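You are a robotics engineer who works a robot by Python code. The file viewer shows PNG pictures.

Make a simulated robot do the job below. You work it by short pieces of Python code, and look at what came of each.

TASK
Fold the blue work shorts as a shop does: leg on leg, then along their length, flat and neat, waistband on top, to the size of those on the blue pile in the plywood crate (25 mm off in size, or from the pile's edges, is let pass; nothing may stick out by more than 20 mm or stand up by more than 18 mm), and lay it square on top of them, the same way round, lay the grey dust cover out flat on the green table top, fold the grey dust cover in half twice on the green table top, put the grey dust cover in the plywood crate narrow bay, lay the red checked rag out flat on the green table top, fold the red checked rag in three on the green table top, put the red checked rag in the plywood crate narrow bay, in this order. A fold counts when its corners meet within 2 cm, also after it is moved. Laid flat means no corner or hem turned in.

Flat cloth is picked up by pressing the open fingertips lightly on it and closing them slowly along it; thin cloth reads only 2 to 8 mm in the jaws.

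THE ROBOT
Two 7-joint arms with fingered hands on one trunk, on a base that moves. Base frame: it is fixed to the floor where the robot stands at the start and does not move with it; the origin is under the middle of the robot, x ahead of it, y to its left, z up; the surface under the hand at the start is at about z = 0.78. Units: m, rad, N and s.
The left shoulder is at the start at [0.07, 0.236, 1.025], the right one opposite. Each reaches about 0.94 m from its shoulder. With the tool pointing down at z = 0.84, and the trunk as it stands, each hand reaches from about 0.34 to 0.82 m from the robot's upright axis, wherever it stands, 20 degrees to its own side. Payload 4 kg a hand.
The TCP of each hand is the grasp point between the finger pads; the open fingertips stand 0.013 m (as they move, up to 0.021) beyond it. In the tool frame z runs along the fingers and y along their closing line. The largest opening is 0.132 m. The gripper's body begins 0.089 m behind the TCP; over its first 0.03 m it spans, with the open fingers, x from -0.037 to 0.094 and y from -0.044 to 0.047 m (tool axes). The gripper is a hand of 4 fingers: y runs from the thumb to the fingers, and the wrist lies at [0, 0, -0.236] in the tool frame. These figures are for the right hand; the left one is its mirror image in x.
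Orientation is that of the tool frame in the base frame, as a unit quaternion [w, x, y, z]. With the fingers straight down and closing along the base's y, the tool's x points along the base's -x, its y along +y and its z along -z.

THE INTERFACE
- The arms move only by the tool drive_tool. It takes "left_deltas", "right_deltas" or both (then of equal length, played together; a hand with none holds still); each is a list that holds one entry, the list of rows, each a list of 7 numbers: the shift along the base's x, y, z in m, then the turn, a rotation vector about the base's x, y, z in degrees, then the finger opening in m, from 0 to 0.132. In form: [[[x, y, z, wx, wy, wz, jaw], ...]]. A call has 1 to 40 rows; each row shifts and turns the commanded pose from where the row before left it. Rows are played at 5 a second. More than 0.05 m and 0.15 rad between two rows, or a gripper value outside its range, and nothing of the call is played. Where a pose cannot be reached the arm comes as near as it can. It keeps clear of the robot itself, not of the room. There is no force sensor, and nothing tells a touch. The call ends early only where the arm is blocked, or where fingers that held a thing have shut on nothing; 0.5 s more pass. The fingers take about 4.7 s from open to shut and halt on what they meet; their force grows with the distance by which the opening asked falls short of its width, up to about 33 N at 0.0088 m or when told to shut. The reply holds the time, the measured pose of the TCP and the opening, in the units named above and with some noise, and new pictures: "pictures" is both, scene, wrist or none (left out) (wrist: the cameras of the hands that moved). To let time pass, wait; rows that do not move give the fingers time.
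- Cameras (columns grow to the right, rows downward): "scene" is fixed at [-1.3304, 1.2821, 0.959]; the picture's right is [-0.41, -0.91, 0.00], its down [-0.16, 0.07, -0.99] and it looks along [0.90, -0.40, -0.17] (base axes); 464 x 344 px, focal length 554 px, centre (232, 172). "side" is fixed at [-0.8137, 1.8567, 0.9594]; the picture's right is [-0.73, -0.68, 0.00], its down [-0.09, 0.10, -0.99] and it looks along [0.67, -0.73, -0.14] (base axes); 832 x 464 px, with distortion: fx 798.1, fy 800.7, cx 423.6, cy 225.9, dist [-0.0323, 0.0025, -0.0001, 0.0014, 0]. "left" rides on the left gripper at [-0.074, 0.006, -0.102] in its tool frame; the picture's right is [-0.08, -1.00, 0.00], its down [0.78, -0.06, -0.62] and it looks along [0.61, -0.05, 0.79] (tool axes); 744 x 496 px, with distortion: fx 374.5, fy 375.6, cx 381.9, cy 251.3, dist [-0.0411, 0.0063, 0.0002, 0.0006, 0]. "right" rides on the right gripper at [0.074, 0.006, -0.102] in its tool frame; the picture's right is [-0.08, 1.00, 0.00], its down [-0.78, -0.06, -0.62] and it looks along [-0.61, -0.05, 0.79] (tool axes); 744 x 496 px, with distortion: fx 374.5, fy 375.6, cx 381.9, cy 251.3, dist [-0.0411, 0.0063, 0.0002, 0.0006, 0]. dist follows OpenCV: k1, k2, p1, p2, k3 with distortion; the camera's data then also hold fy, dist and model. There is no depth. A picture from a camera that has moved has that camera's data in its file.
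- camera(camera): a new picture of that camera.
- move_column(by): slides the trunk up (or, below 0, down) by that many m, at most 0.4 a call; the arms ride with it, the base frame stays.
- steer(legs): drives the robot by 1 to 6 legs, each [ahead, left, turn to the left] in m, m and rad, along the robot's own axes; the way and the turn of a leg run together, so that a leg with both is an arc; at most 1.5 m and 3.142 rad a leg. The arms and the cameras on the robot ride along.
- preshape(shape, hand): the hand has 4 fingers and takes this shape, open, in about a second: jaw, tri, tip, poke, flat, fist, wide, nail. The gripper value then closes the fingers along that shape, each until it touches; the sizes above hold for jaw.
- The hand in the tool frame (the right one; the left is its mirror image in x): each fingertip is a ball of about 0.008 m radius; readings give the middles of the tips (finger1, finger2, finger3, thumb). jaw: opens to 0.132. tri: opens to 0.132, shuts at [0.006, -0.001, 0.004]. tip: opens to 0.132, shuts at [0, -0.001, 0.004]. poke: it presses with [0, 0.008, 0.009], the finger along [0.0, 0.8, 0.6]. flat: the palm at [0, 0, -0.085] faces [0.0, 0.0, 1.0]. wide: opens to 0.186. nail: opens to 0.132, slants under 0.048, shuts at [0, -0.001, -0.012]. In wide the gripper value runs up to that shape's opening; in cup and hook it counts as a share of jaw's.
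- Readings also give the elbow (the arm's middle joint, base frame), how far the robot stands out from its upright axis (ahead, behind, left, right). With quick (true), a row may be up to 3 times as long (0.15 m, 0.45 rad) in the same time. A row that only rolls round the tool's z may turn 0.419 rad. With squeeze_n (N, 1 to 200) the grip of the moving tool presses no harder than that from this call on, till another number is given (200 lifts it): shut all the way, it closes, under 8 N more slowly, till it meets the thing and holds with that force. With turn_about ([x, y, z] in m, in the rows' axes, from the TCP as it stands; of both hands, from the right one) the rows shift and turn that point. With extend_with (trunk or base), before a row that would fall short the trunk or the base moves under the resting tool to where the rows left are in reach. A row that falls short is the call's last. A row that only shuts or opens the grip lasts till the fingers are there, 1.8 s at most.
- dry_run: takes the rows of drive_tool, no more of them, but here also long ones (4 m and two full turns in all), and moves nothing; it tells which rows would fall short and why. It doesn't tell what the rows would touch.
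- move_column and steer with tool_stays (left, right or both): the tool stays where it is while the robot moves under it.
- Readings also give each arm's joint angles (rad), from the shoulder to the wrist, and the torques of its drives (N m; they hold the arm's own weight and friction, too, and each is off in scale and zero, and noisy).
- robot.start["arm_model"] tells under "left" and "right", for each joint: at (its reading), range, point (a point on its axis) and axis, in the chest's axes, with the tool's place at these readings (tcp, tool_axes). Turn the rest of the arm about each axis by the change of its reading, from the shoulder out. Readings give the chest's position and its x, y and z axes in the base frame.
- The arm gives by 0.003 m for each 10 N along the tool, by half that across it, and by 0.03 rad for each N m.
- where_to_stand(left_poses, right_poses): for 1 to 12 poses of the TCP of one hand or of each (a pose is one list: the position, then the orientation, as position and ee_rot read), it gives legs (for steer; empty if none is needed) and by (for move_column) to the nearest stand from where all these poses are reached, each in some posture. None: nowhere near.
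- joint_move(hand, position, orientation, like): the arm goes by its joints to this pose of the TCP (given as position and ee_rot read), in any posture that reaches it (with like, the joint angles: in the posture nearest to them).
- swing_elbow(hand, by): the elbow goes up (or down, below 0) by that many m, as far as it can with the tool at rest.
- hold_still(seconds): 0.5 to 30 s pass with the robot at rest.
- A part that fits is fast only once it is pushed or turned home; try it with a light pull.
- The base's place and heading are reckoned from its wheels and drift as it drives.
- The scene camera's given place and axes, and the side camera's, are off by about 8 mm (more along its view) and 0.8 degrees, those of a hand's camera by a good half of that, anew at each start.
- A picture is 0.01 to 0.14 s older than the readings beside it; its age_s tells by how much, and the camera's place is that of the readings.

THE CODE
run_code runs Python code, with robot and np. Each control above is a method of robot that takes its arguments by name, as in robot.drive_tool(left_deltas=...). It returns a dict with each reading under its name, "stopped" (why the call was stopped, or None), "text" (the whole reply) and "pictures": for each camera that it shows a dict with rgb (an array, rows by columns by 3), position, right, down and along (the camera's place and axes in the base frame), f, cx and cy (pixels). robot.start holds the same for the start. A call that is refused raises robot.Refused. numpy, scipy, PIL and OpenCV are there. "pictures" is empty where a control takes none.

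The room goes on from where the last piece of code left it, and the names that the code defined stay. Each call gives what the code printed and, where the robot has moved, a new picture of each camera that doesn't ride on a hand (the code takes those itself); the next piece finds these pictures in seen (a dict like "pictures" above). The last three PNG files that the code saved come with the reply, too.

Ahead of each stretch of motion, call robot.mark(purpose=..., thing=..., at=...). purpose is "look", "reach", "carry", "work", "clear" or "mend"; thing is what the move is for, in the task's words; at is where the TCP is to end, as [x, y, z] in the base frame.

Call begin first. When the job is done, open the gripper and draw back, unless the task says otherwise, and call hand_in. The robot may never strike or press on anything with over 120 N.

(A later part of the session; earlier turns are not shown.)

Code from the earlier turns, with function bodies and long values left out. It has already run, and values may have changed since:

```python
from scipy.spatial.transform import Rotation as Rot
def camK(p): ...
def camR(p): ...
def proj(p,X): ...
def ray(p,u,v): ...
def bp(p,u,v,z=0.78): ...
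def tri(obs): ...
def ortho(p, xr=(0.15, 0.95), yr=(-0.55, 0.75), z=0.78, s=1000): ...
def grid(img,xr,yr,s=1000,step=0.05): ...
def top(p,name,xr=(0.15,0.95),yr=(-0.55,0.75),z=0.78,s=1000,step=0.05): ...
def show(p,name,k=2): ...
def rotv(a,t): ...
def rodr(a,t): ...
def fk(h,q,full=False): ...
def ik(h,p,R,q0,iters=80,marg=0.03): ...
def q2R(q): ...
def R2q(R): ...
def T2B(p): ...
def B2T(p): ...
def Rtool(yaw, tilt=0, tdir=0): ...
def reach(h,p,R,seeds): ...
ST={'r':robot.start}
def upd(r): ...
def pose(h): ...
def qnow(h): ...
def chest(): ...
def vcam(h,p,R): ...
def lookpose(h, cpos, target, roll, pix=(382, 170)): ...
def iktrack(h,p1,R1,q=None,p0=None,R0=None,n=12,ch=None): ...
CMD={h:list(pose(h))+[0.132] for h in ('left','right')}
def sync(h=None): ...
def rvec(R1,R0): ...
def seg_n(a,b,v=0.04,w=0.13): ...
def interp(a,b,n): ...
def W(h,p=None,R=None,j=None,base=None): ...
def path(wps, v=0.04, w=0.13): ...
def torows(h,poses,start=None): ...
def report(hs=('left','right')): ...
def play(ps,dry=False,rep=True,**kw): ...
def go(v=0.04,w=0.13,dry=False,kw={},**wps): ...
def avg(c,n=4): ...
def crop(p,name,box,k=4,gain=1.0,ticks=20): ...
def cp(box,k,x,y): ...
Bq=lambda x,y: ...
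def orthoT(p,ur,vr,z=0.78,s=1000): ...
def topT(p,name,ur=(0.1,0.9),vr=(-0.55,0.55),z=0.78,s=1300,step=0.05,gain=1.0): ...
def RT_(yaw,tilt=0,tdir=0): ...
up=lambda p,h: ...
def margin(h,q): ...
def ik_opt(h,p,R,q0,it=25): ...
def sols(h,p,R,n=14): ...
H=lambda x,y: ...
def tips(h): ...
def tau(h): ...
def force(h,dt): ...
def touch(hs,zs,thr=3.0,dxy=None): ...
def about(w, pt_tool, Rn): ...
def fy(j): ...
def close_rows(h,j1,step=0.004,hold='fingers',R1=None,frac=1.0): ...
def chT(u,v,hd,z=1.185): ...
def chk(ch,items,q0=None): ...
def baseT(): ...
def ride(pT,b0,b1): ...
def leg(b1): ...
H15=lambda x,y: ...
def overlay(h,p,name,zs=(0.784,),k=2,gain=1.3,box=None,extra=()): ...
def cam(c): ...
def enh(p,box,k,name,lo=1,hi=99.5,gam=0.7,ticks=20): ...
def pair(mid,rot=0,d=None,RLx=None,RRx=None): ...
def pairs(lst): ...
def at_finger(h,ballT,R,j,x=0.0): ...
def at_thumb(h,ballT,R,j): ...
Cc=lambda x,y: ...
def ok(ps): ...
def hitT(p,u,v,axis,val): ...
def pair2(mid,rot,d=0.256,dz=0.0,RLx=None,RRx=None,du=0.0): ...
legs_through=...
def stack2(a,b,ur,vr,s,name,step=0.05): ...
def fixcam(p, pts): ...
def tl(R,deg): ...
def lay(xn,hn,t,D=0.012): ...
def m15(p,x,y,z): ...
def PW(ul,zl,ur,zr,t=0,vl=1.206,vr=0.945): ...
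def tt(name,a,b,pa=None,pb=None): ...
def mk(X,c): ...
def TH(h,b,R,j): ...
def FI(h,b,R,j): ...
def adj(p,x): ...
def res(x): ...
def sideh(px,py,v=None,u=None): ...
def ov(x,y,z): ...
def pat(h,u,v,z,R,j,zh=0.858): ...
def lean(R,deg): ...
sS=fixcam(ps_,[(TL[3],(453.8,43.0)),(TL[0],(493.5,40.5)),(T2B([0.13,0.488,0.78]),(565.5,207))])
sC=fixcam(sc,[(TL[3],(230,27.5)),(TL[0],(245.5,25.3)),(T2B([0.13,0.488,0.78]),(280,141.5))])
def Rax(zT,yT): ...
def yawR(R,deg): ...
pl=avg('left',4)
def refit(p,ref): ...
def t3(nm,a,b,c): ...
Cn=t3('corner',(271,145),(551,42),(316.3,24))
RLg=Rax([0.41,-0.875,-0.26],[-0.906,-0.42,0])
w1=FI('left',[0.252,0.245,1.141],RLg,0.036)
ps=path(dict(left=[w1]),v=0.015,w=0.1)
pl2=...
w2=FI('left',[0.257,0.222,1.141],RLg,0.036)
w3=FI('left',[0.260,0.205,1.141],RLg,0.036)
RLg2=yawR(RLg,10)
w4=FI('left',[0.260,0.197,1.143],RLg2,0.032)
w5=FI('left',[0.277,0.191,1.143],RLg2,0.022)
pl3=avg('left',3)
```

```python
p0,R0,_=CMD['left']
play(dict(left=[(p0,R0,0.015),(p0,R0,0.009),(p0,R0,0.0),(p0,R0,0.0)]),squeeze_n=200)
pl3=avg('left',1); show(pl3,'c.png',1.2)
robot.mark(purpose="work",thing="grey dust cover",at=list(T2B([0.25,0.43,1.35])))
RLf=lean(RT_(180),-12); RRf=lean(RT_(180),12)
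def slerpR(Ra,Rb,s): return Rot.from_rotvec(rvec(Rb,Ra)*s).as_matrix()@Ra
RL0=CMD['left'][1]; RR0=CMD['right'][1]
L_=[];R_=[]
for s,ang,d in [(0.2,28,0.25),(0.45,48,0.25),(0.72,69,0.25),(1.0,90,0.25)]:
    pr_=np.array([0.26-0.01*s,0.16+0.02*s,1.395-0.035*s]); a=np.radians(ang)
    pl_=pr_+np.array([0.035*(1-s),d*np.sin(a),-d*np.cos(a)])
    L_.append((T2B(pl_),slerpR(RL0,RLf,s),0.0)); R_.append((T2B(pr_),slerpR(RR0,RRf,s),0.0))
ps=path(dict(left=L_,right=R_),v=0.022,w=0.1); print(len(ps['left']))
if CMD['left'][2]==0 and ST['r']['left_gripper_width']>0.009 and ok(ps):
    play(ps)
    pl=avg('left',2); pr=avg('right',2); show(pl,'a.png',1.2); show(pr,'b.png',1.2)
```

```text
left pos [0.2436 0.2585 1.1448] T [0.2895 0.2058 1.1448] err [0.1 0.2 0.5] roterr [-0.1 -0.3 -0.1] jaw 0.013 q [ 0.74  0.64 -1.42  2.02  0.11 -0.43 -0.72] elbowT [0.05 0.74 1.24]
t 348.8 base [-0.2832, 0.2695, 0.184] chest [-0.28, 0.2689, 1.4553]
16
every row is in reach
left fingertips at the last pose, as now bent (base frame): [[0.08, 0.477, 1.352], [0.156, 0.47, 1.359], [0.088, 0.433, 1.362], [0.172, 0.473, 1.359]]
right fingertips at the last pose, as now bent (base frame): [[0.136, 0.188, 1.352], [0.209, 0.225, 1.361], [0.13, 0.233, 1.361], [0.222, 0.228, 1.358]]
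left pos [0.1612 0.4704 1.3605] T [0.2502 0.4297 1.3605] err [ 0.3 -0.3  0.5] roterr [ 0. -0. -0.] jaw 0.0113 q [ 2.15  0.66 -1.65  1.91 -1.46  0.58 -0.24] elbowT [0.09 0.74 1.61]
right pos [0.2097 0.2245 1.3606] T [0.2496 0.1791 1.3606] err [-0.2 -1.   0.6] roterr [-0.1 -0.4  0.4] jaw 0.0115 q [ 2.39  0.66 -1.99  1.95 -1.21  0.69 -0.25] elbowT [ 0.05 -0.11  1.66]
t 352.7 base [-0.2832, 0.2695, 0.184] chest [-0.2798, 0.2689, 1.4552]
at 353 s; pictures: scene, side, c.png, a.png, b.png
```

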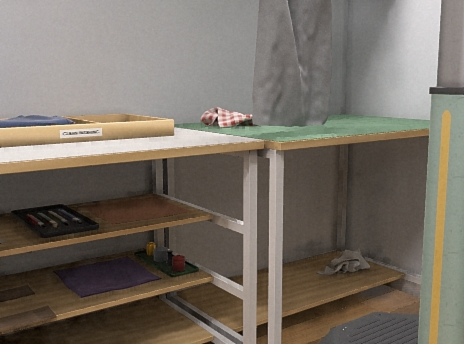

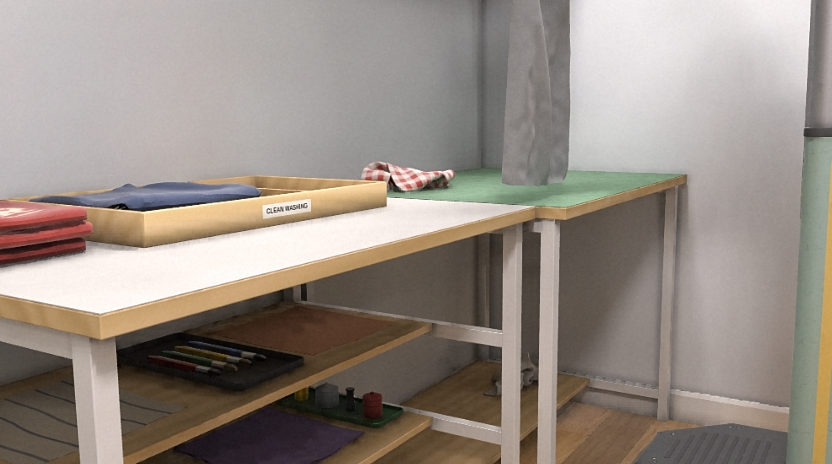

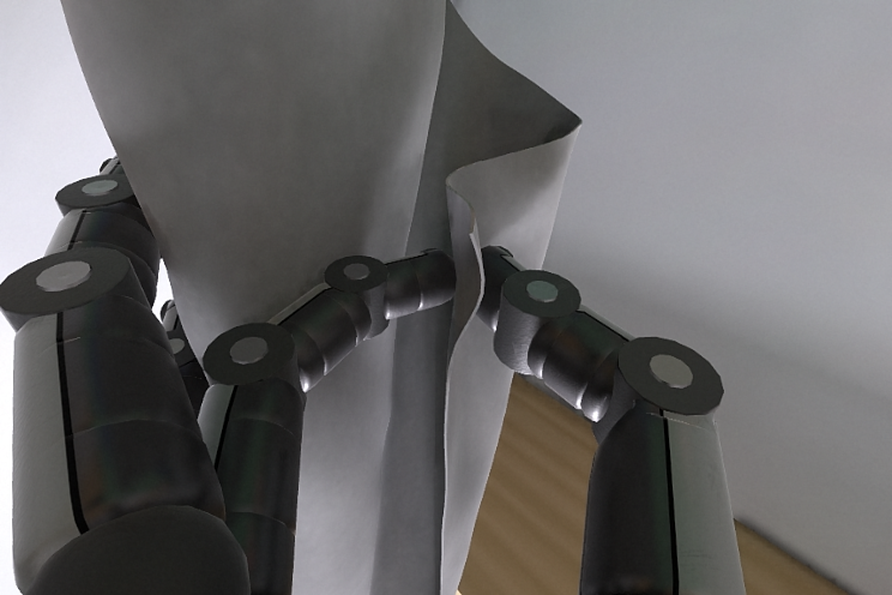

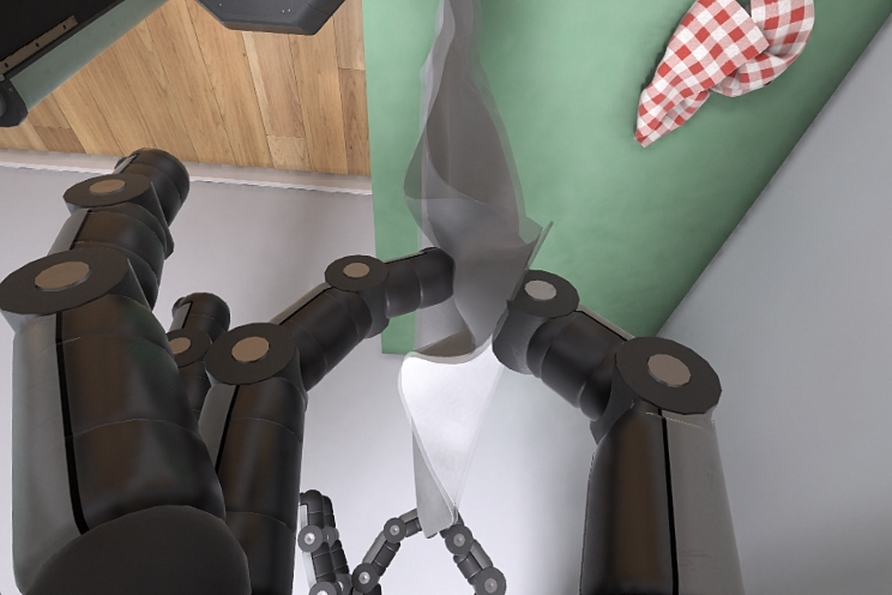

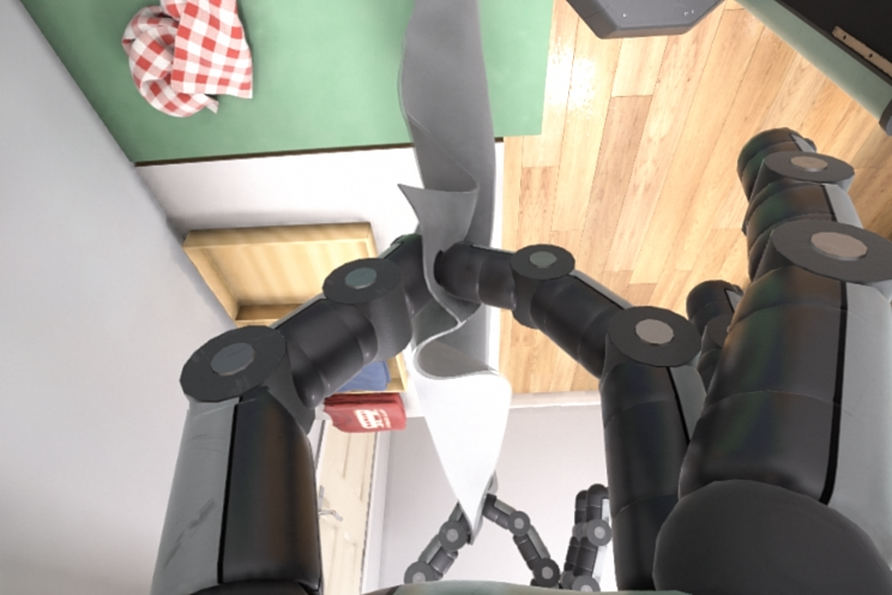

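```python
print('rag tip',np.round(B2T(bp(pl,643/1.2,147/1.2,0.79)),3))
robot.mark(purpose="carry",thing="grey dust cover",at=list(T2B([0.72,-0.02,0.80])))
ps=path(dict(left=[(T2B([0.175,0.449,1.36]),RLf,0.0)],right=[(T2B([0.175,0.181,1.36]),RRf,0.0)]),v=0.015)
if ok(ps):
    play(ps)
    if B2T(ST['r']['right_elbow'])[1]>-0.135:
        r=upd(robot.steer(legs=legs_through([(-0.31,0.03,0)]))); sync(); print(r.get('stopped')); report(); print(baseT())
    pl=avg('left',2); pr=avg('right',2); show(pl,'a.png',1.2); show(pr,'b.png',1.2)
```

```text
rag tip [0.561 0.155 0.79 ]
every row is in reach
left fingertips at the last pose, as now bent (base frame): [[0.003, 0.481, 1.352], [0.078, 0.474, 1.359], [0.012, 0.437, 1.361], [0.093, 0.477, 1.359]]
right fingertips at the last pose, as now bent (base frame): [[0.062, 0.174, 1.352], [0.135, 0.211, 1.361], [0.056, 0.219, 1.361], [0.149, 0.215, 1.358]]
left pos [0.0844 0.4751 1.3599] T [0.1759 0.4494 1.3599] err [ 0.8  0.5 -0.1] roterr [ 0. -0. -0.] jaw 0.0099 q [ 2.4   0.79 -1.82  2.22 -1.25  0.68 -0.03] elbowT [0.03 0.78 1.64]
right pos [0.1363 0.2119 1.3605] T [0.1752 0.1811 1.3605] err [0.2 0.1 0.5] roterr [-0.5 -0.2  0.4] jaw 0.0115 q [ 2.44  0.77 -1.89  2.21 -1.21  0.7  -0.05] elbowT [ 0.02 -0.14  1.66]
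t 355.1 base [-0.2832, 0.2695, 0.184] chest [-0.2804, 0.2694, 1.4551]
at 355 s; pictures: scene, side, a.png, b.png
```

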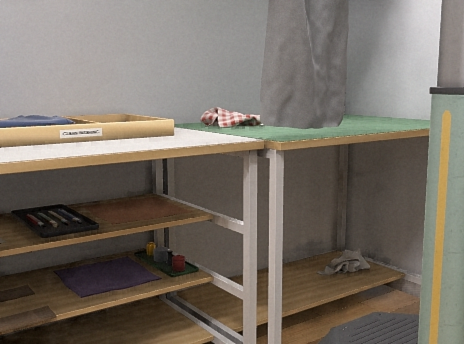

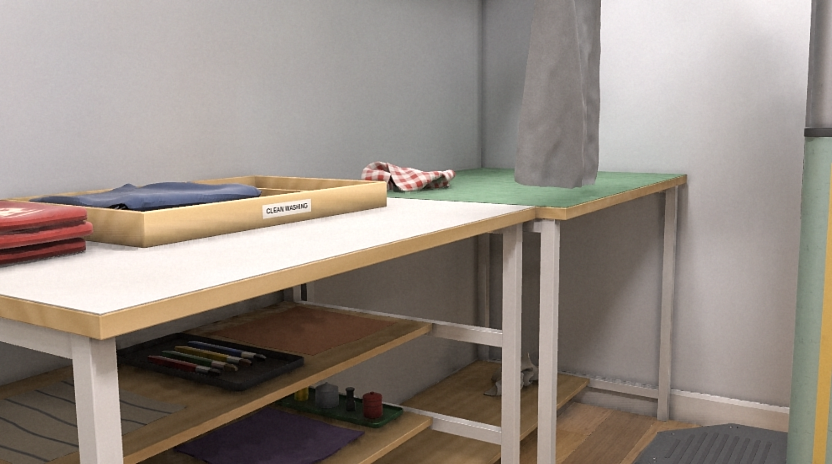

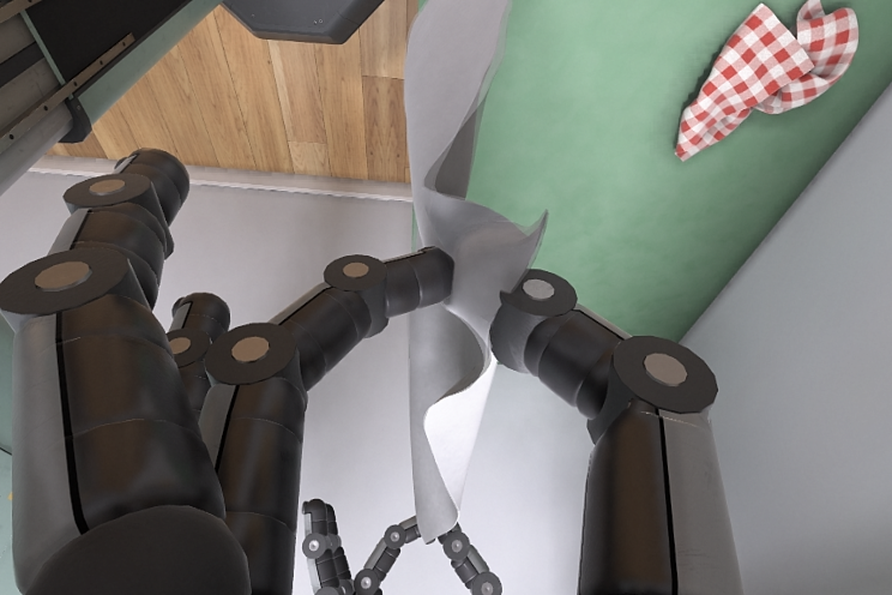

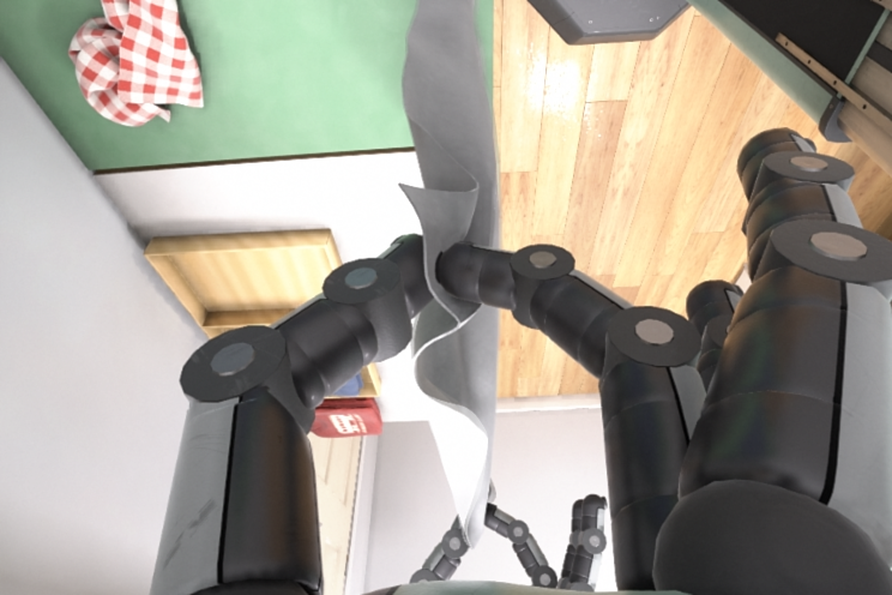

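```python
r=upd(robot.steer(legs=legs_through([(-0.32,0.055,0)]))); 
for h in ('left','right'): CMD[h][0]=pose(h)[0]; CMD[h][1]=pose(h)[1]
print(r.get('stopped')); report(); print(baseT())
RLf=lean(RT_(180),-10); RRf=lean(RT_(180),10)
VC=-0.025; HW=0.137
def HP(u,z,t=0,hw=None,vc=None):
    hw=HW if hw is None else hw; vc=VC if vc is None else vc
    return ((T2B([u,vc+hw,z]),tl(RLf,t),0.0),(T2B([u,vc-hw,z]),tl(RRf,t),0.0))
for b,z,pp in [((-0.32,0.055,0),1.455,HP(0.075,1.18)),((-0.32,0.055,0),1.225,HP(0.075,0.95)),((-0.32,0.055,0),1.225,HP(0.35,0.82)),((-0.32,0.055,0),1.225,HP(0.36,0.797))]:
    print(chk(chT(*b,z),[('left',B2T(pp[0][0]),pp[0][1]),('right',B2T(pp[1][0]),pp[1][1])],q0={h:qnow(h) for h in ('left','right')}))
```

```text
None
left pos [0.0381 0.1934 1.3607] T [0.0753 0.1822 1.3607] err [0. 0. 0.] roterr [0. 0. 0.] jaw 0.0095 q [ 2.4   0.8  -1.82  2.22 -1.25  0.68 -0.03] elbowT [-0.07  0.51  1.64]
right pos [ 0.0918 -0.0701  1.3609] T [ 0.0763 -0.0867  1.3609] err [0. 0. 0.] roterr [0. 0. 0.] jaw 0.0115 q [ 2.44  0.78 -1.89  2.21 -1.21  0.7  -0.05] elbowT [-0.08 -0.41  1.66]
t 362.1 base [-0.3294, -0.018, 0.194] chest [-0.3248, -0.0154, 1.455]
(np.float64(-0.32152121171727466), np.float64(0.04854184190835192), np.float64(-0.21928537709168516))
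Traceback (most recent call last):
  File "code128", line 10, in <module>
    print(chk(chT(*b,z),[('left',B2T(pp[0][0]),pp[0][1]),('right',B2T(pp[1][0]),pp[1][1])],q0={h:qnow(h) for h in ('left','right')}))
          ~~~^^^^^^^^^^^^^^^^^^^^^^^^^^^^^^^^^^^^^^^^^^^^^^^^^^^^^^^^^^^^^^^^^^^^^^^^^^^^^^^^^^^^^^^^^^^^^^^^^^^^^^^^^^^^^^^^^^^^^^^
  File "code20", line 7, in chk
    q,e=ik_opt(h,Rc.T@(T2B(pT)-c),Rc.T@R,(qnow(h) if q0 is None else q0))
        ~~~~~~^^^^^^^^^^^^^^^^^^^^^^^^^^^^^^^^^^^^^^^^^^^^^^^^^^^^^^^^^^^
  File "code10", line 5, in ik_opt
    q,e=ik(h,p,R,q0)
        ~~^^^^^^^^^^
  File "code3", line 21, in ik
    rg=AM[h]['rg']; q=np.clip(np.array(q0,float),rg[:,0]+marg,rg[:,1]-marg)
                              ~~~~~~~~^^^^^^^^^^
TypeError: float() argument must be a string or a real number, not 'dict'
at 362 s; pictures: scene, side
```

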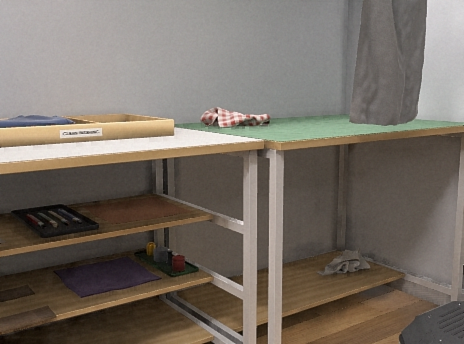

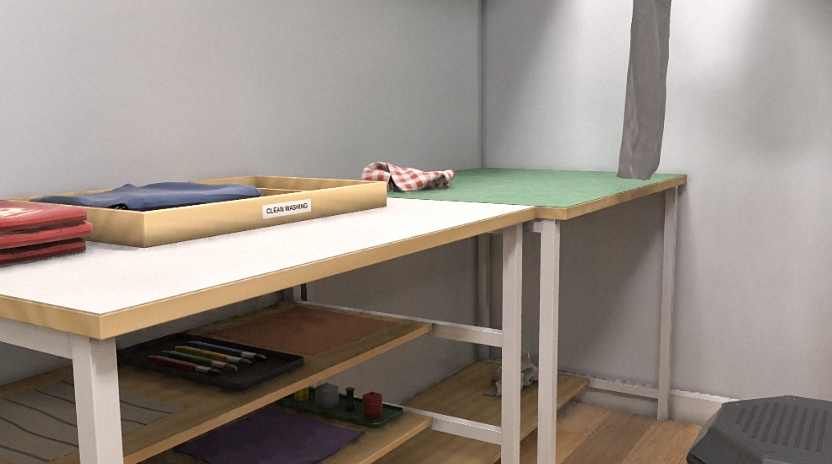

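```python
pl=avg('left',2); pr=avg('right',2); show(pl,'a.png',1.2); show(pr,'b.png',1.2)
ps_=avg('side',2); sc=avg('scene',2); sS2=refit(ps_,sS); sC2=refit(sc,sC)
for a,b in [((617,176),(350,121)),((650,179),(385,125)),((660,168),(418,117))]:
    X,e=tri([(sS2,*a),(sC2,*b)]); print(np.round(B2T(X),3),e)
for b,z,pp in [((-0.32,0.05,0),1.455,HP(0.06,1.18)),((-0.32,0.05,0),1.225,HP(0.06,0.95)),((-0.32,0.05,0),1.225,HP(0.36,0.797))]:
    chk(chT(*b,z),[('left',B2T(pp[0][0]),pp[0][1]),('right',B2T(pp[1][0]),pp[1][1])])
```

```text
[0.107 0.222 0.82 ] [array([-0. , -0.2]), array([-0. ,  0.1])]
[0.062 0.111 0.805] [array([-0. ,  0.4]), array([-0. , -0.3])]
[ 0.093 -0.1    0.817] [array([-0. ,  0.2]), array([-0. , -0.1])]
   l [0.06  0.112 1.18 ] [ 2.04  0.53 -1.98  2.29 -1.01  0.17  0.18] e 0.0 m 0.22 elb [0.03 0.43 1.59]
   r [ 0.06  -0.162  1.18 ] [ 2.1   1.01 -2.08  2.37 -1.17  0.2  -0.23] e 0.0 m 0.14 elb [-0.06 -0.47  1.55]
   l [0.06  0.112 0.95 ] [ 2.04  0.53 -1.98  2.29 -1.01  0.17  0.18] e 0.0 m 0.22 elb [0.03 0.43 1.36]
   r [ 0.06  -0.162  0.95 ] [ 2.1   1.01 -2.08  2.37 -1.17  0.2  -0.23] e 0.0 m 0.14 elb [-0.06 -0.47  1.32]
   l [0.36  0.112 0.797] [ 1.53  0.01 -2.17  0.68 -0.99  0.55 -0.72] e 0.0 m 0.39 elb [0.09 0.26 1.2 ]
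   r [ 0.36  -0.162  0.797] [ 1.55  0.3  -2.12  0.8  -1.03  0.5  -0.94] e 0.0 m 0.44 elb [ 0.09 -0.27  1.2 ]
at 368 s; pictures: a.png, b.png
```

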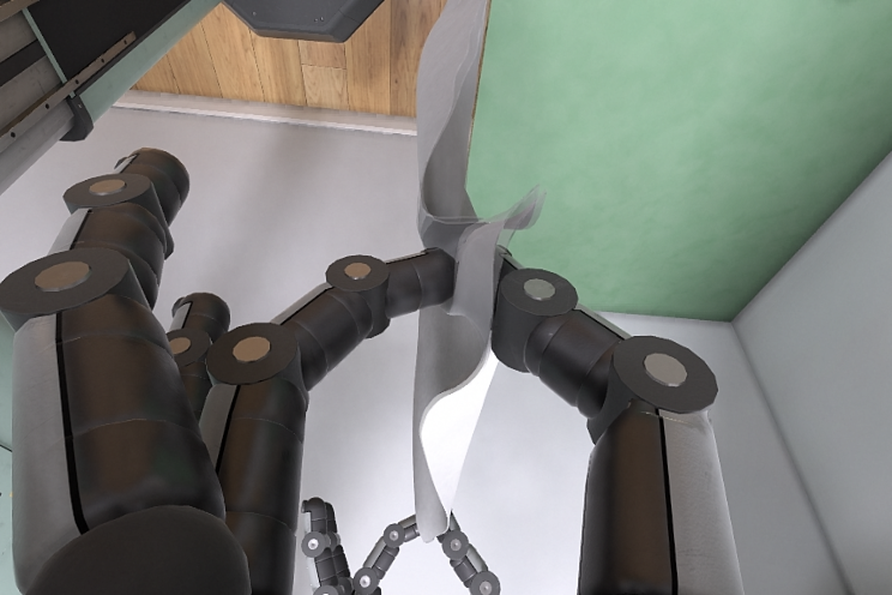

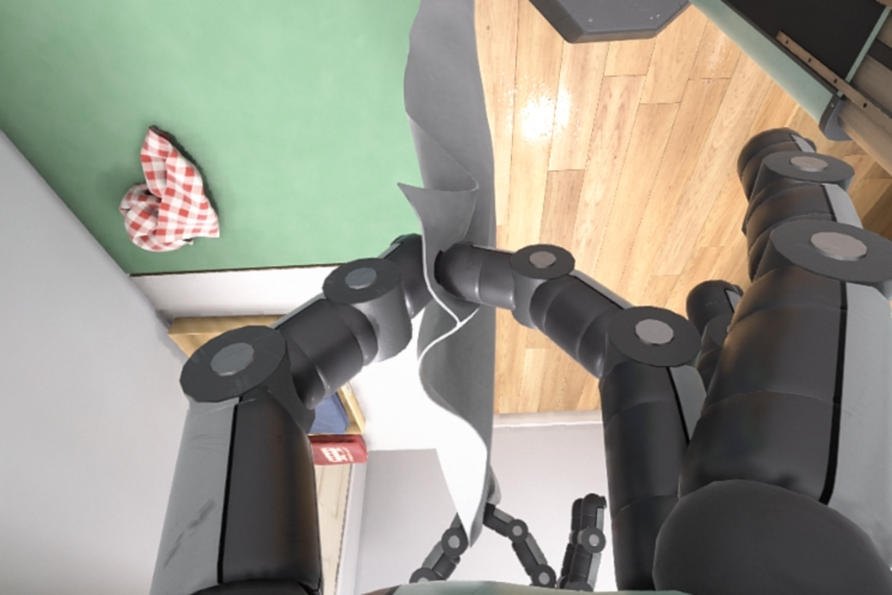

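```python
ps=path(pairs([HP(0.066,1.30,0,0.135,0.05),HP(0.07,1.17,0,0.136,0.045)]),v=0.03)
if ok(ps):
    play(ps)
    r=upd(robot.move_column(by=-0.22)); sync(); print(r.get('stopped'))
    ps=path(pairs([HP(0.12,0.925,0,0.136,0.01),HP(0.18,0.87,0,0.136,-0.02),HP(0.26,0.835,0,0.136),HP(0.355,0.822,0,0.136)]),v=0.022)
    if ok(ps):
        play(ps)
    pl=cam('left'); pr=cam('right'); show(pl,'a.png',1.2); show(pr,'b.png',1.2)
```

```text
every row is in reach
left fingertips at the last pose, as now bent (base frame): [[-0.047, 0.2, 1.162], [0.029, 0.192, 1.168], [-0.038, 0.155, 1.169], [0.044, 0.195, 1.167]]
right fingertips at the last pose, as now bent (base frame): [[0.013, -0.111, 1.163], [0.086, -0.074, 1.171], [0.007, -0.066, 1.17], [0.1, -0.071, 1.168]]
left pos [0.0344 0.1932 1.1694] T [0.0716 0.1827 1.1694] err [ 1.2  2.  -0.6] roterr [-0.3 -0.  -0.1] jaw 0.0094 q [ 2.03  0.75 -2.03  2.32 -1.06  0.15 -0.02] elbowT [-0.    0.5   1.56]
right pos [ 0.0882 -0.0738  1.1692] T [ 0.072  -0.0897  1.1692] err [ 1.7  1.7 -0.8] roterr [-0.1  0.3  0.3] jaw 0.0115 q [ 2.08  0.74 -2.1   2.32 -1.03  0.17 -0.04] elbowT [-0.01 -0.4   1.58]
t 374.5 base [-0.3293, -0.0178, 0.194] chest [-0.3232, -0.0127, 1.4558]
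None
every row is in reach
left fingertips at the last pose, as now bent (base frame): [[0.246, 0.185, 0.814], [0.322, 0.178, 0.82], [0.255, 0.14, 0.821], [0.337, 0.181, 0.819]]
right fingertips at the last pose, as now bent (base frame): [[0.306, -0.125, 0.814], [0.379, -0.089, 0.822], [0.3, -0.08, 0.821], [0.393, -0.085, 0.819]]
left pos [0.3271 0.1781 0.822 ] T [0.3557 0.1106 0.822 ] err [ 0.7 -0.3  0. ] roterr [ 0.1  0.  -0.1] jaw 0.009 q [ 1.62  0.06 -2.23  0.85 -0.91  0.56 -0.59] elbowT [0.09 0.28 1.23]
right pos [ 0.381  -0.0886  0.8212] T [ 0.3563 -0.1615  0.8212] err [ 1.3 -0.3 -0.8] roterr [ 0.1 -0.6 -0.2] jaw 0.0113 q [ 1.65  0.34 -2.24  0.97 -0.92  0.53 -0.8 ] elbowT [ 0.08 -0.28  1.24]
t 382.1 base [-0.3293, -0.0178, 0.194] chest [-0.3226, -0.0132, 1.2345]
at 382 s; pictures: scene, side, a.png, b.png
```

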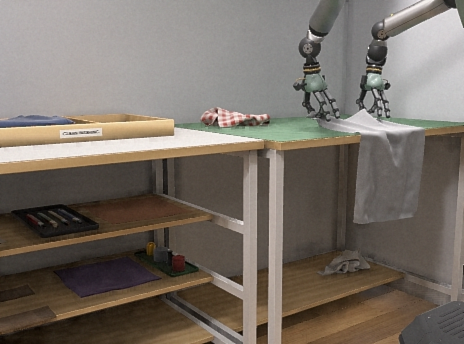

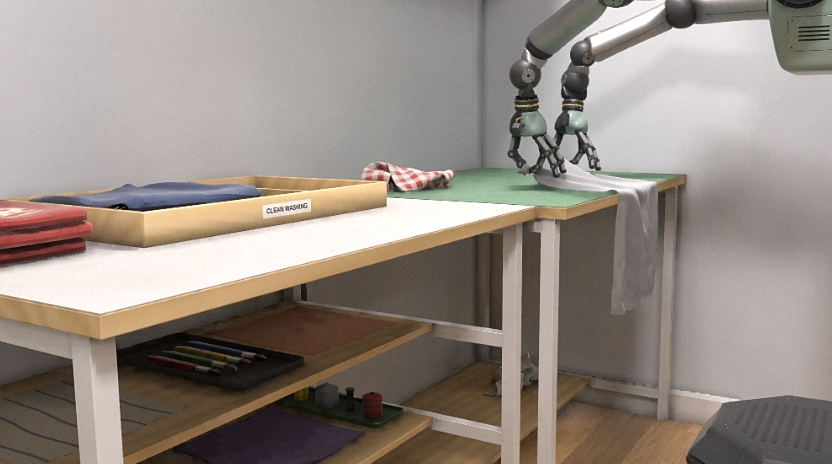

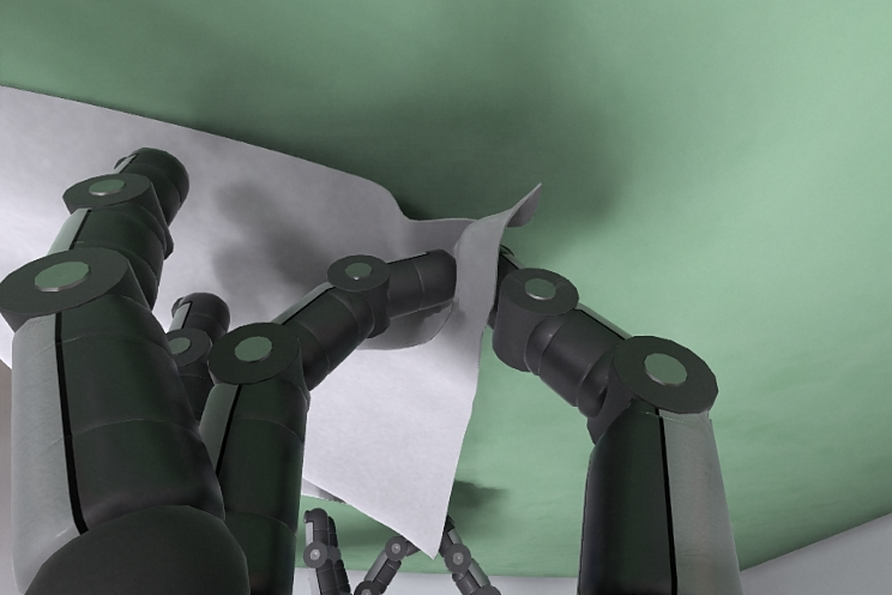

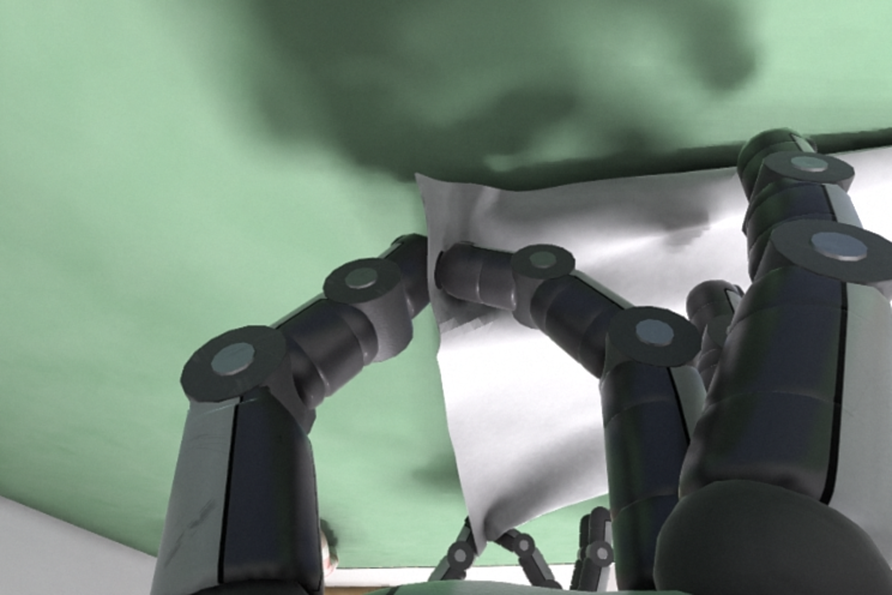

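```python
r=upd(robot.steer(legs=legs_through([(0.03,0.05,0)]))); sync(); print(r.get('stopped')); report(); print(baseT())
pl=cam('left'); pr=cam('right'); show(pl,'a.png',1.2); show(pr,'b.png',1.2); ps_=avg('side',2); crop(ps_,'c.png',(440,110,700,230),5,1.0)
```

```text
None
left pos [0.6738 0.2481 0.821 ] T [0.7094 0.1113 0.821 ] err [0. 0. 0.] roterr [0. 0. 0.] jaw 0.0085 q [ 1.62  0.05 -2.24  0.85 -0.91  0.56 -0.59] elbowT [0.45 0.28 1.23]
right pos [ 0.727  -0.0181  0.8207] T [ 0.7094 -0.1602  0.8207] err [0. 0. 0.] roterr [0. 0. 0.] jaw 0.0113 q [ 1.65  0.34 -2.24  0.96 -0.92  0.54 -0.8 ] elbowT [ 0.43 -0.28  1.24]
t 389.9 base [0.0155, 0.0541, 0.194] chest [0.0238, 0.0562, 1.2344]
(np.float64(0.03435080217983889), np.float64(0.05044702557734773), np.float64(-0.12491260418054573))
at 391 s; pictures: scene, side, a.png, b.png, c.png
```

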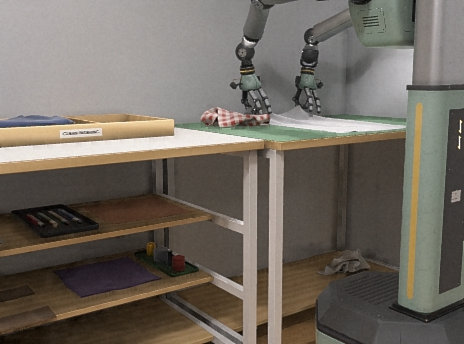

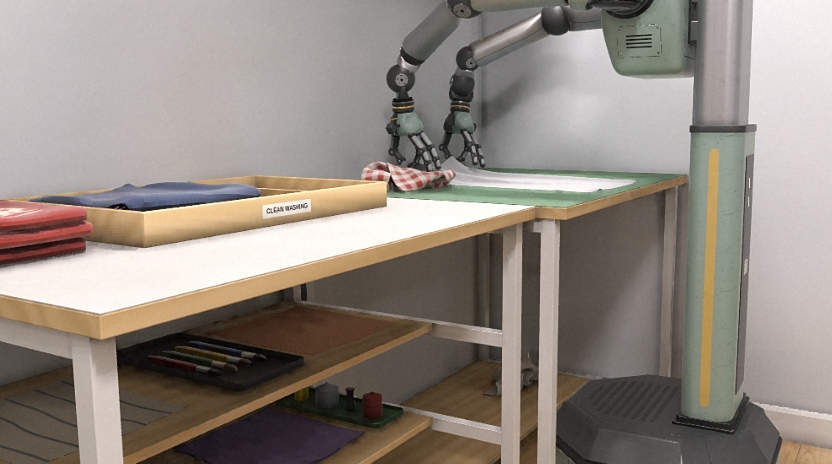

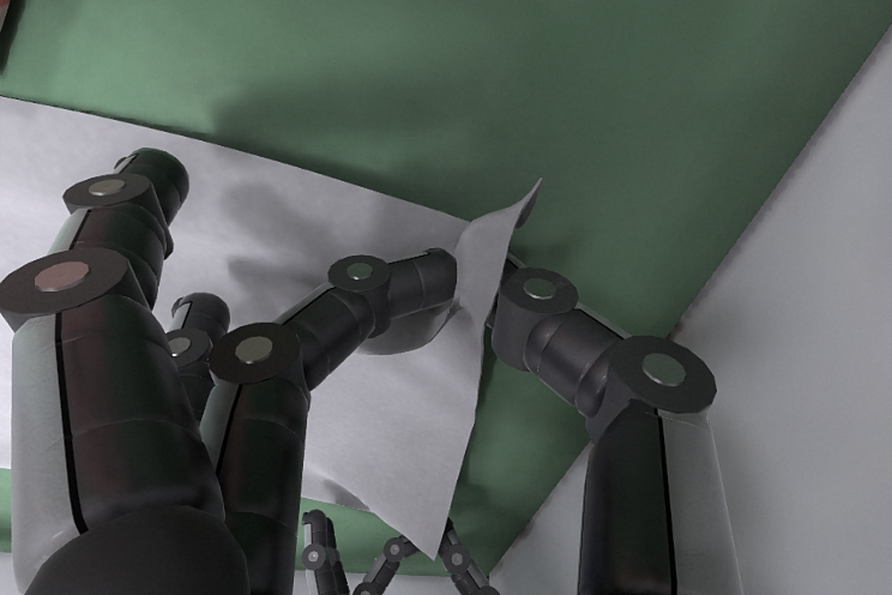

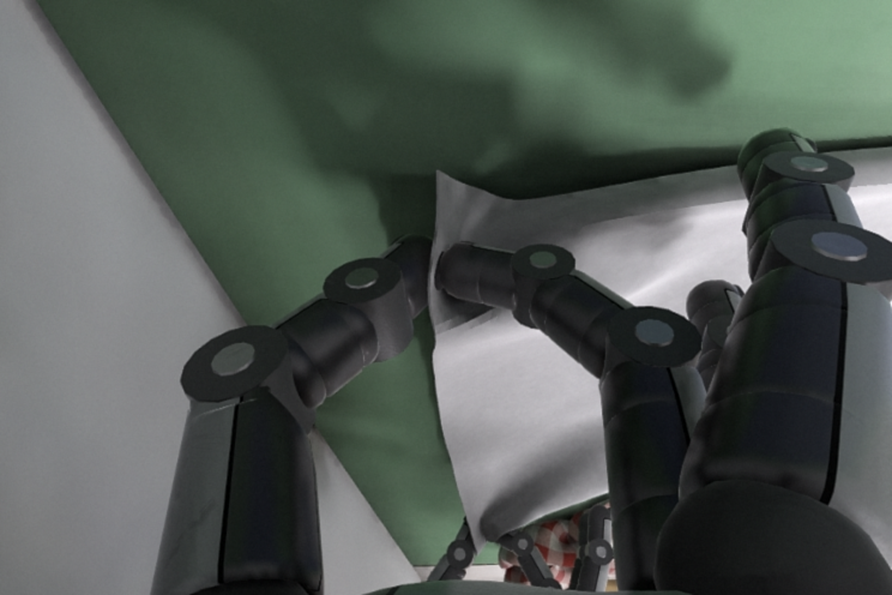

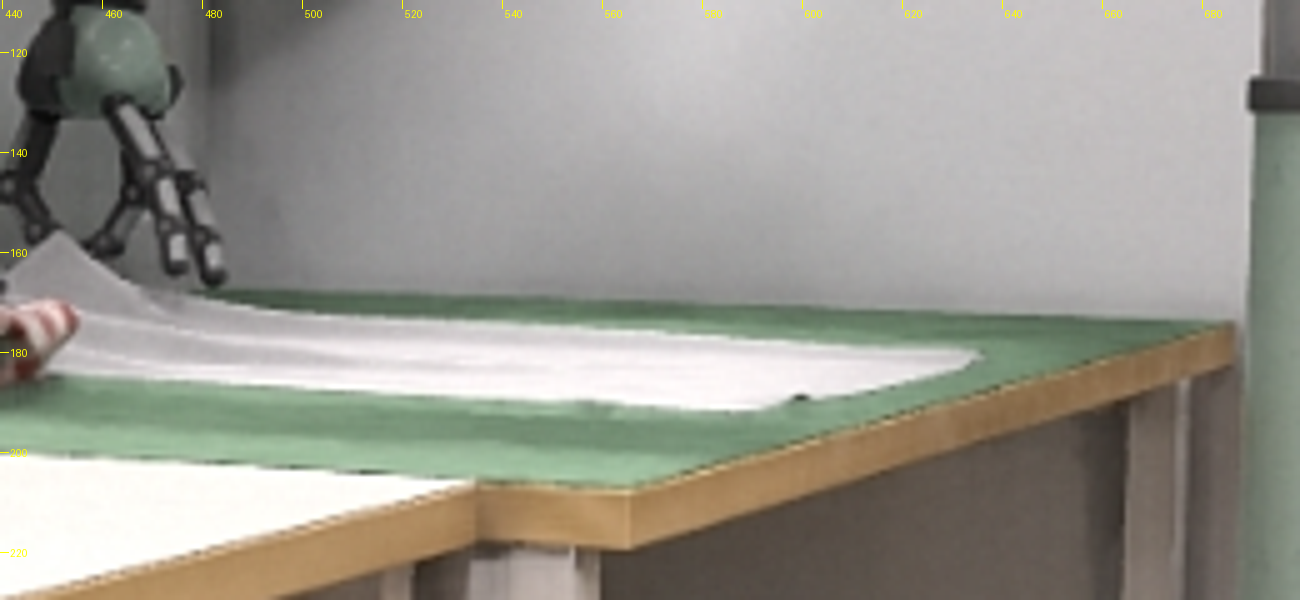

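```python
robot.mark(purpose="clear",thing="grey dust cover",at=list(T2B([0.70,0.11,0.9])))
RL2=tl(lean(RT_(180),-4),-3); RR2=tl(lean(RT_(180),4),-3)
def both(f): return f('left',1,RL2),f('right',-1,RR2)
seq=[both(lambda h,s,R:(T2B([0.716,VC+s*0.137,0.803]),R,0.0)),
     both(lambda h,s,R:FI(h,[0.709,VC+s*0.138,0.797],R,0.014)),
     both(lambda h,s,R:FI(h,[0.716,VC+s*0.140,0.794],R,0.026)),
     both(lambda h,s,R:FI(h,[0.728,VC+s*0.143,0.794],R,0.032))]
ps=path(pairs(seq),v=[0.007,0.004,0.005,0.005],w=0.05)
print([np.round(B2T(p[0]),3) for p in ps['left']])
print(ok(ps))
```

```text
[array([0.712, 0.112, 0.815]), array([0.714, 0.112, 0.809]), array([0.716, 0.112, 0.803]), array([0.719, 0.112, 0.802]), array([0.721, 0.113, 0.802]), array([0.724, 0.113, 0.801]), array([0.728, 0.114, 0.8  ]), array([0.732, 0.115, 0.799]), array([0.737, 0.115, 0.798]), array([0.74 , 0.116, 0.798]), array([0.744, 0.117, 0.798]), array([0.748, 0.118, 0.798]), array([0.752, 0.118, 0.798])]
left hand would fall short: row 5, 7, 8, 9, 10, 12, 13 (row 5: joint 3 at its end (1 is at the shoulder); short by 0.003 m and 0.0 rad; another posture of the arm reaches the last pose; with extend_with the robot looks for a place from which the rows are in reach)
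right hand would fall short: row 10, 12 (row 10: joint 3 at its end (1 is at the shoulder); short by 0.003 m and 0.0 rad; another posture of the arm reaches the last pose; with extend_with the robot looks for a place from which the rows are in reach)
left fingertips at the last pose, as now bent (base frame): [[0.631, 0.271, 0.798], [0.708, 0.263, 0.797], [0.64, 0.226, 0.8], [0.723, 0.266, 0.796]]
right fingertips at the last pose, as now bent (base frame): [[0.695, -0.055, 0.798], [0.768, -0.017, 0.8], [0.689, -0.009, 0.8], [0.782, -0.014, 0.796]]
False
at 391 s; pictures: scene, side
```

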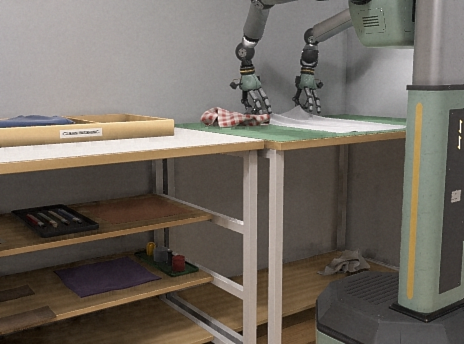

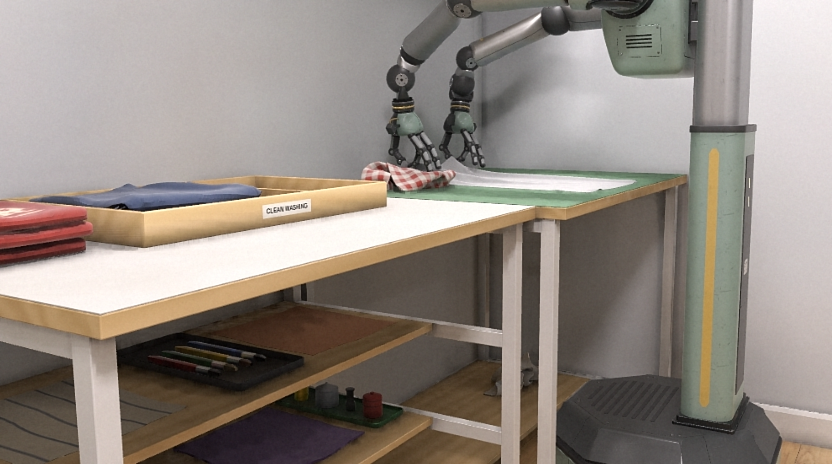

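```python
r=upd(robot.steer(legs=[[0.06,0,0]],tool_stays='both')); sync(); print(r.get('stopped'),baseT())
seq2=seq+[both(lambda h,s,R:FI(h,[0.730,VC+s*0.146,0.815],R,0.036)),both(lambda h,s,R:(T2B([0.69,VC+s*0.16,0.93]),RT_(180),0.07))]
ps=path(pairs(seq2),v=[0.007,0.004,0.005,0.005,0.01,0.025],w=0.05)
if ok(ps):
    play(ps)
    pl=avg('left',3); pr=avg('right',3); show(pl,'a.png',1.5); show(pr,'b.png',1.5); ps_=avg('side',3); crop(ps_,'c.png',(380,110,700,230),4,1.0)
```

```text
None (np.float64(0.09373482820304688), np.float64(0.05010431100958568), np.float64(-0.16085770270496802))
every row is in reach
left fingertips at the last pose, as now bent (base frame): [[0.569, 0.276, 0.928], [0.647, 0.268, 0.931], [0.578, 0.231, 0.927], [0.66, 0.271, 0.929]]
right fingertips at the last pose, as now bent (base frame): [[0.638, -0.084, 0.927], [0.711, -0.046, 0.931], [0.632, -0.038, 0.926], [0.725, -0.043, 0.928]]
left pos [0.6488 0.2685 0.9313] T [0.6888 0.1362 0.9313] err [-1.4  0.9  1.3] roterr [-0.2  0.1  0.3] jaw 0.0691 q [ 1.86  0.24 -2.02  1.38 -1.24  0.34 -0.43] elbowT [0.49 0.34 1.32]
right pos [ 0.712  -0.0454  0.9311] T [ 0.6893 -0.184   0.9311] err [-0.9  0.8  1.1] roterr [-0.1  0.1 -0.1] jaw 0.0689 q [ 1.9   0.55 -2.1   1.48 -1.24  0.31 -0.66] elbowT [ 0.46 -0.34  1.32]
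t 401.6 base [0.0742, 0.0684, 0.199] chest [0.0825, 0.0677, 1.2346]
at 402 s; pictures: scene, side, a.png, b.png, c.png
```

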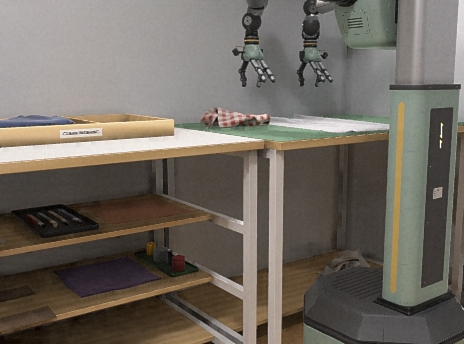

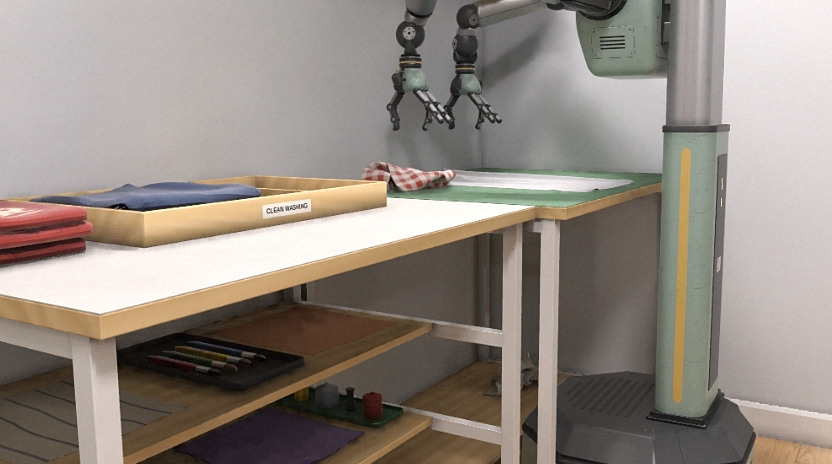

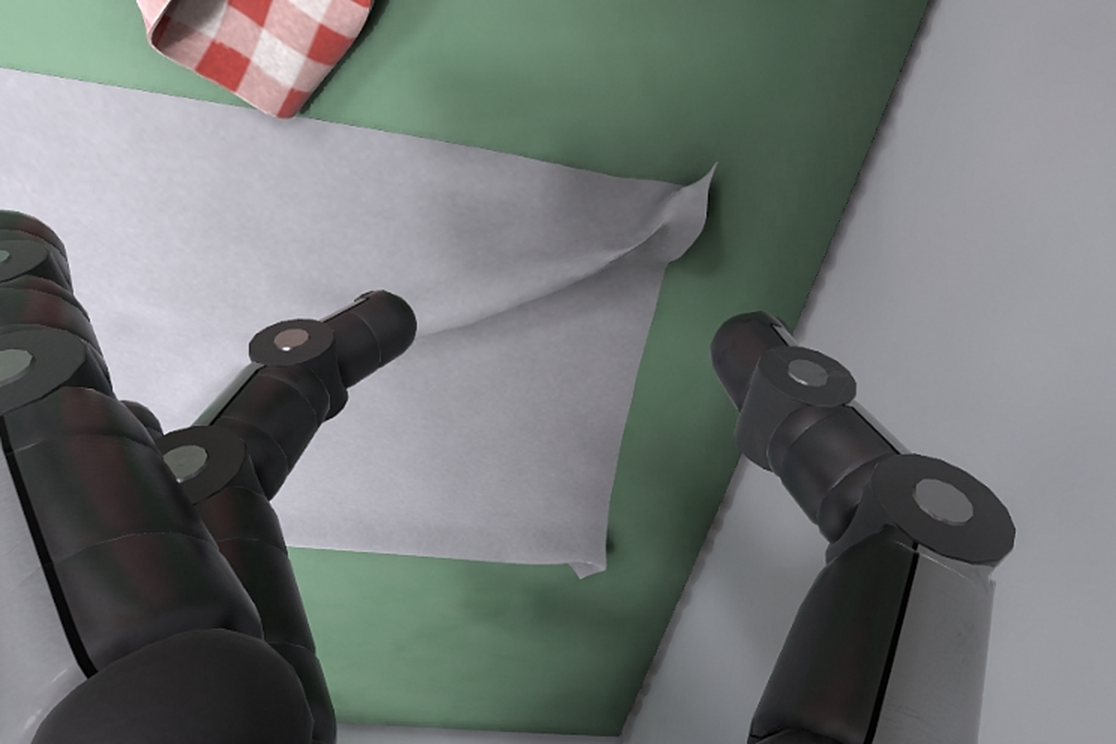

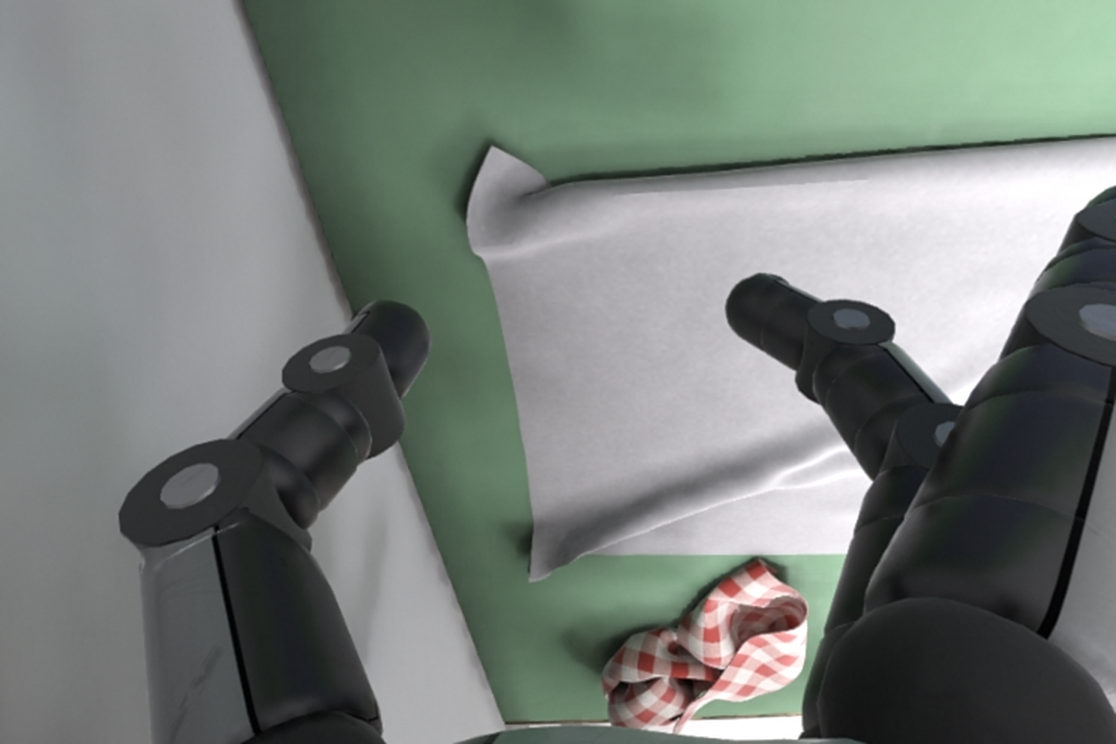

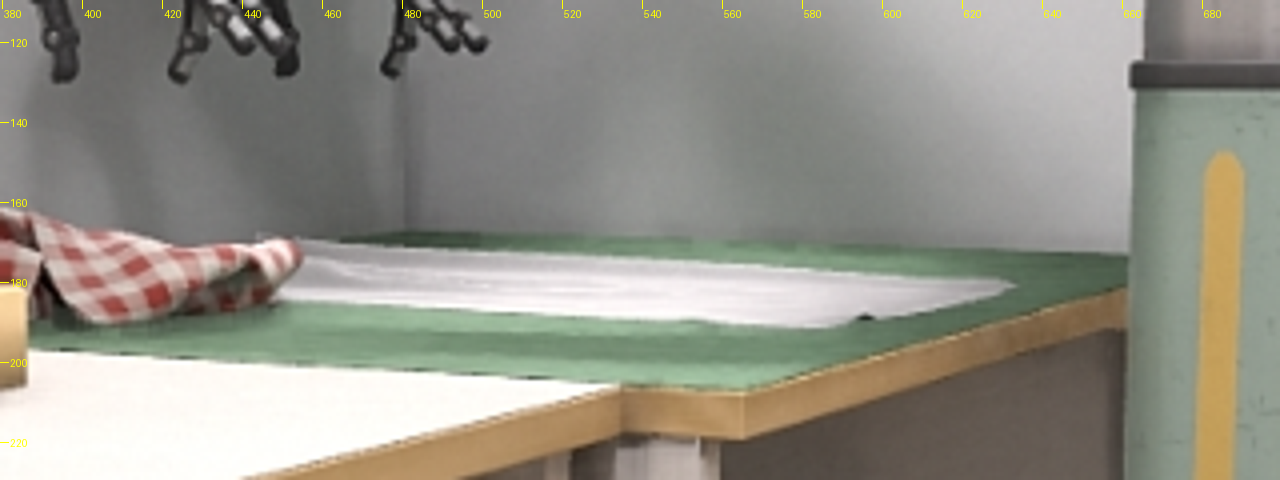

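```python
pl=avg('left',6); pr=avg('right',6)
topT(pr,'a.png',(0.40,0.82),(-0.26,0.22),0.782,2200,0.05,1.0); topT(pl,'b.png',(0.40,0.82),(-0.26,0.22),0.782,2200,0.05,1.2)
enh(pr,(290,60,744,200),3,'c.png',lo=2,gam=1.3)
ps_=avg('side',6); sS2=refit(ps_,sS)
for uv in [(590,191.3),(635,180.5),(500,185.5)]: print(np.round(B2T(bp(sS2,*uv,0.781)),3))
```

```text
[0.174 0.206 0.781]
[ 0.165 -0.126  0.781]
[0.431 0.148 0.781]
at 402 s; pictures: a.png, b.png, c.png
```

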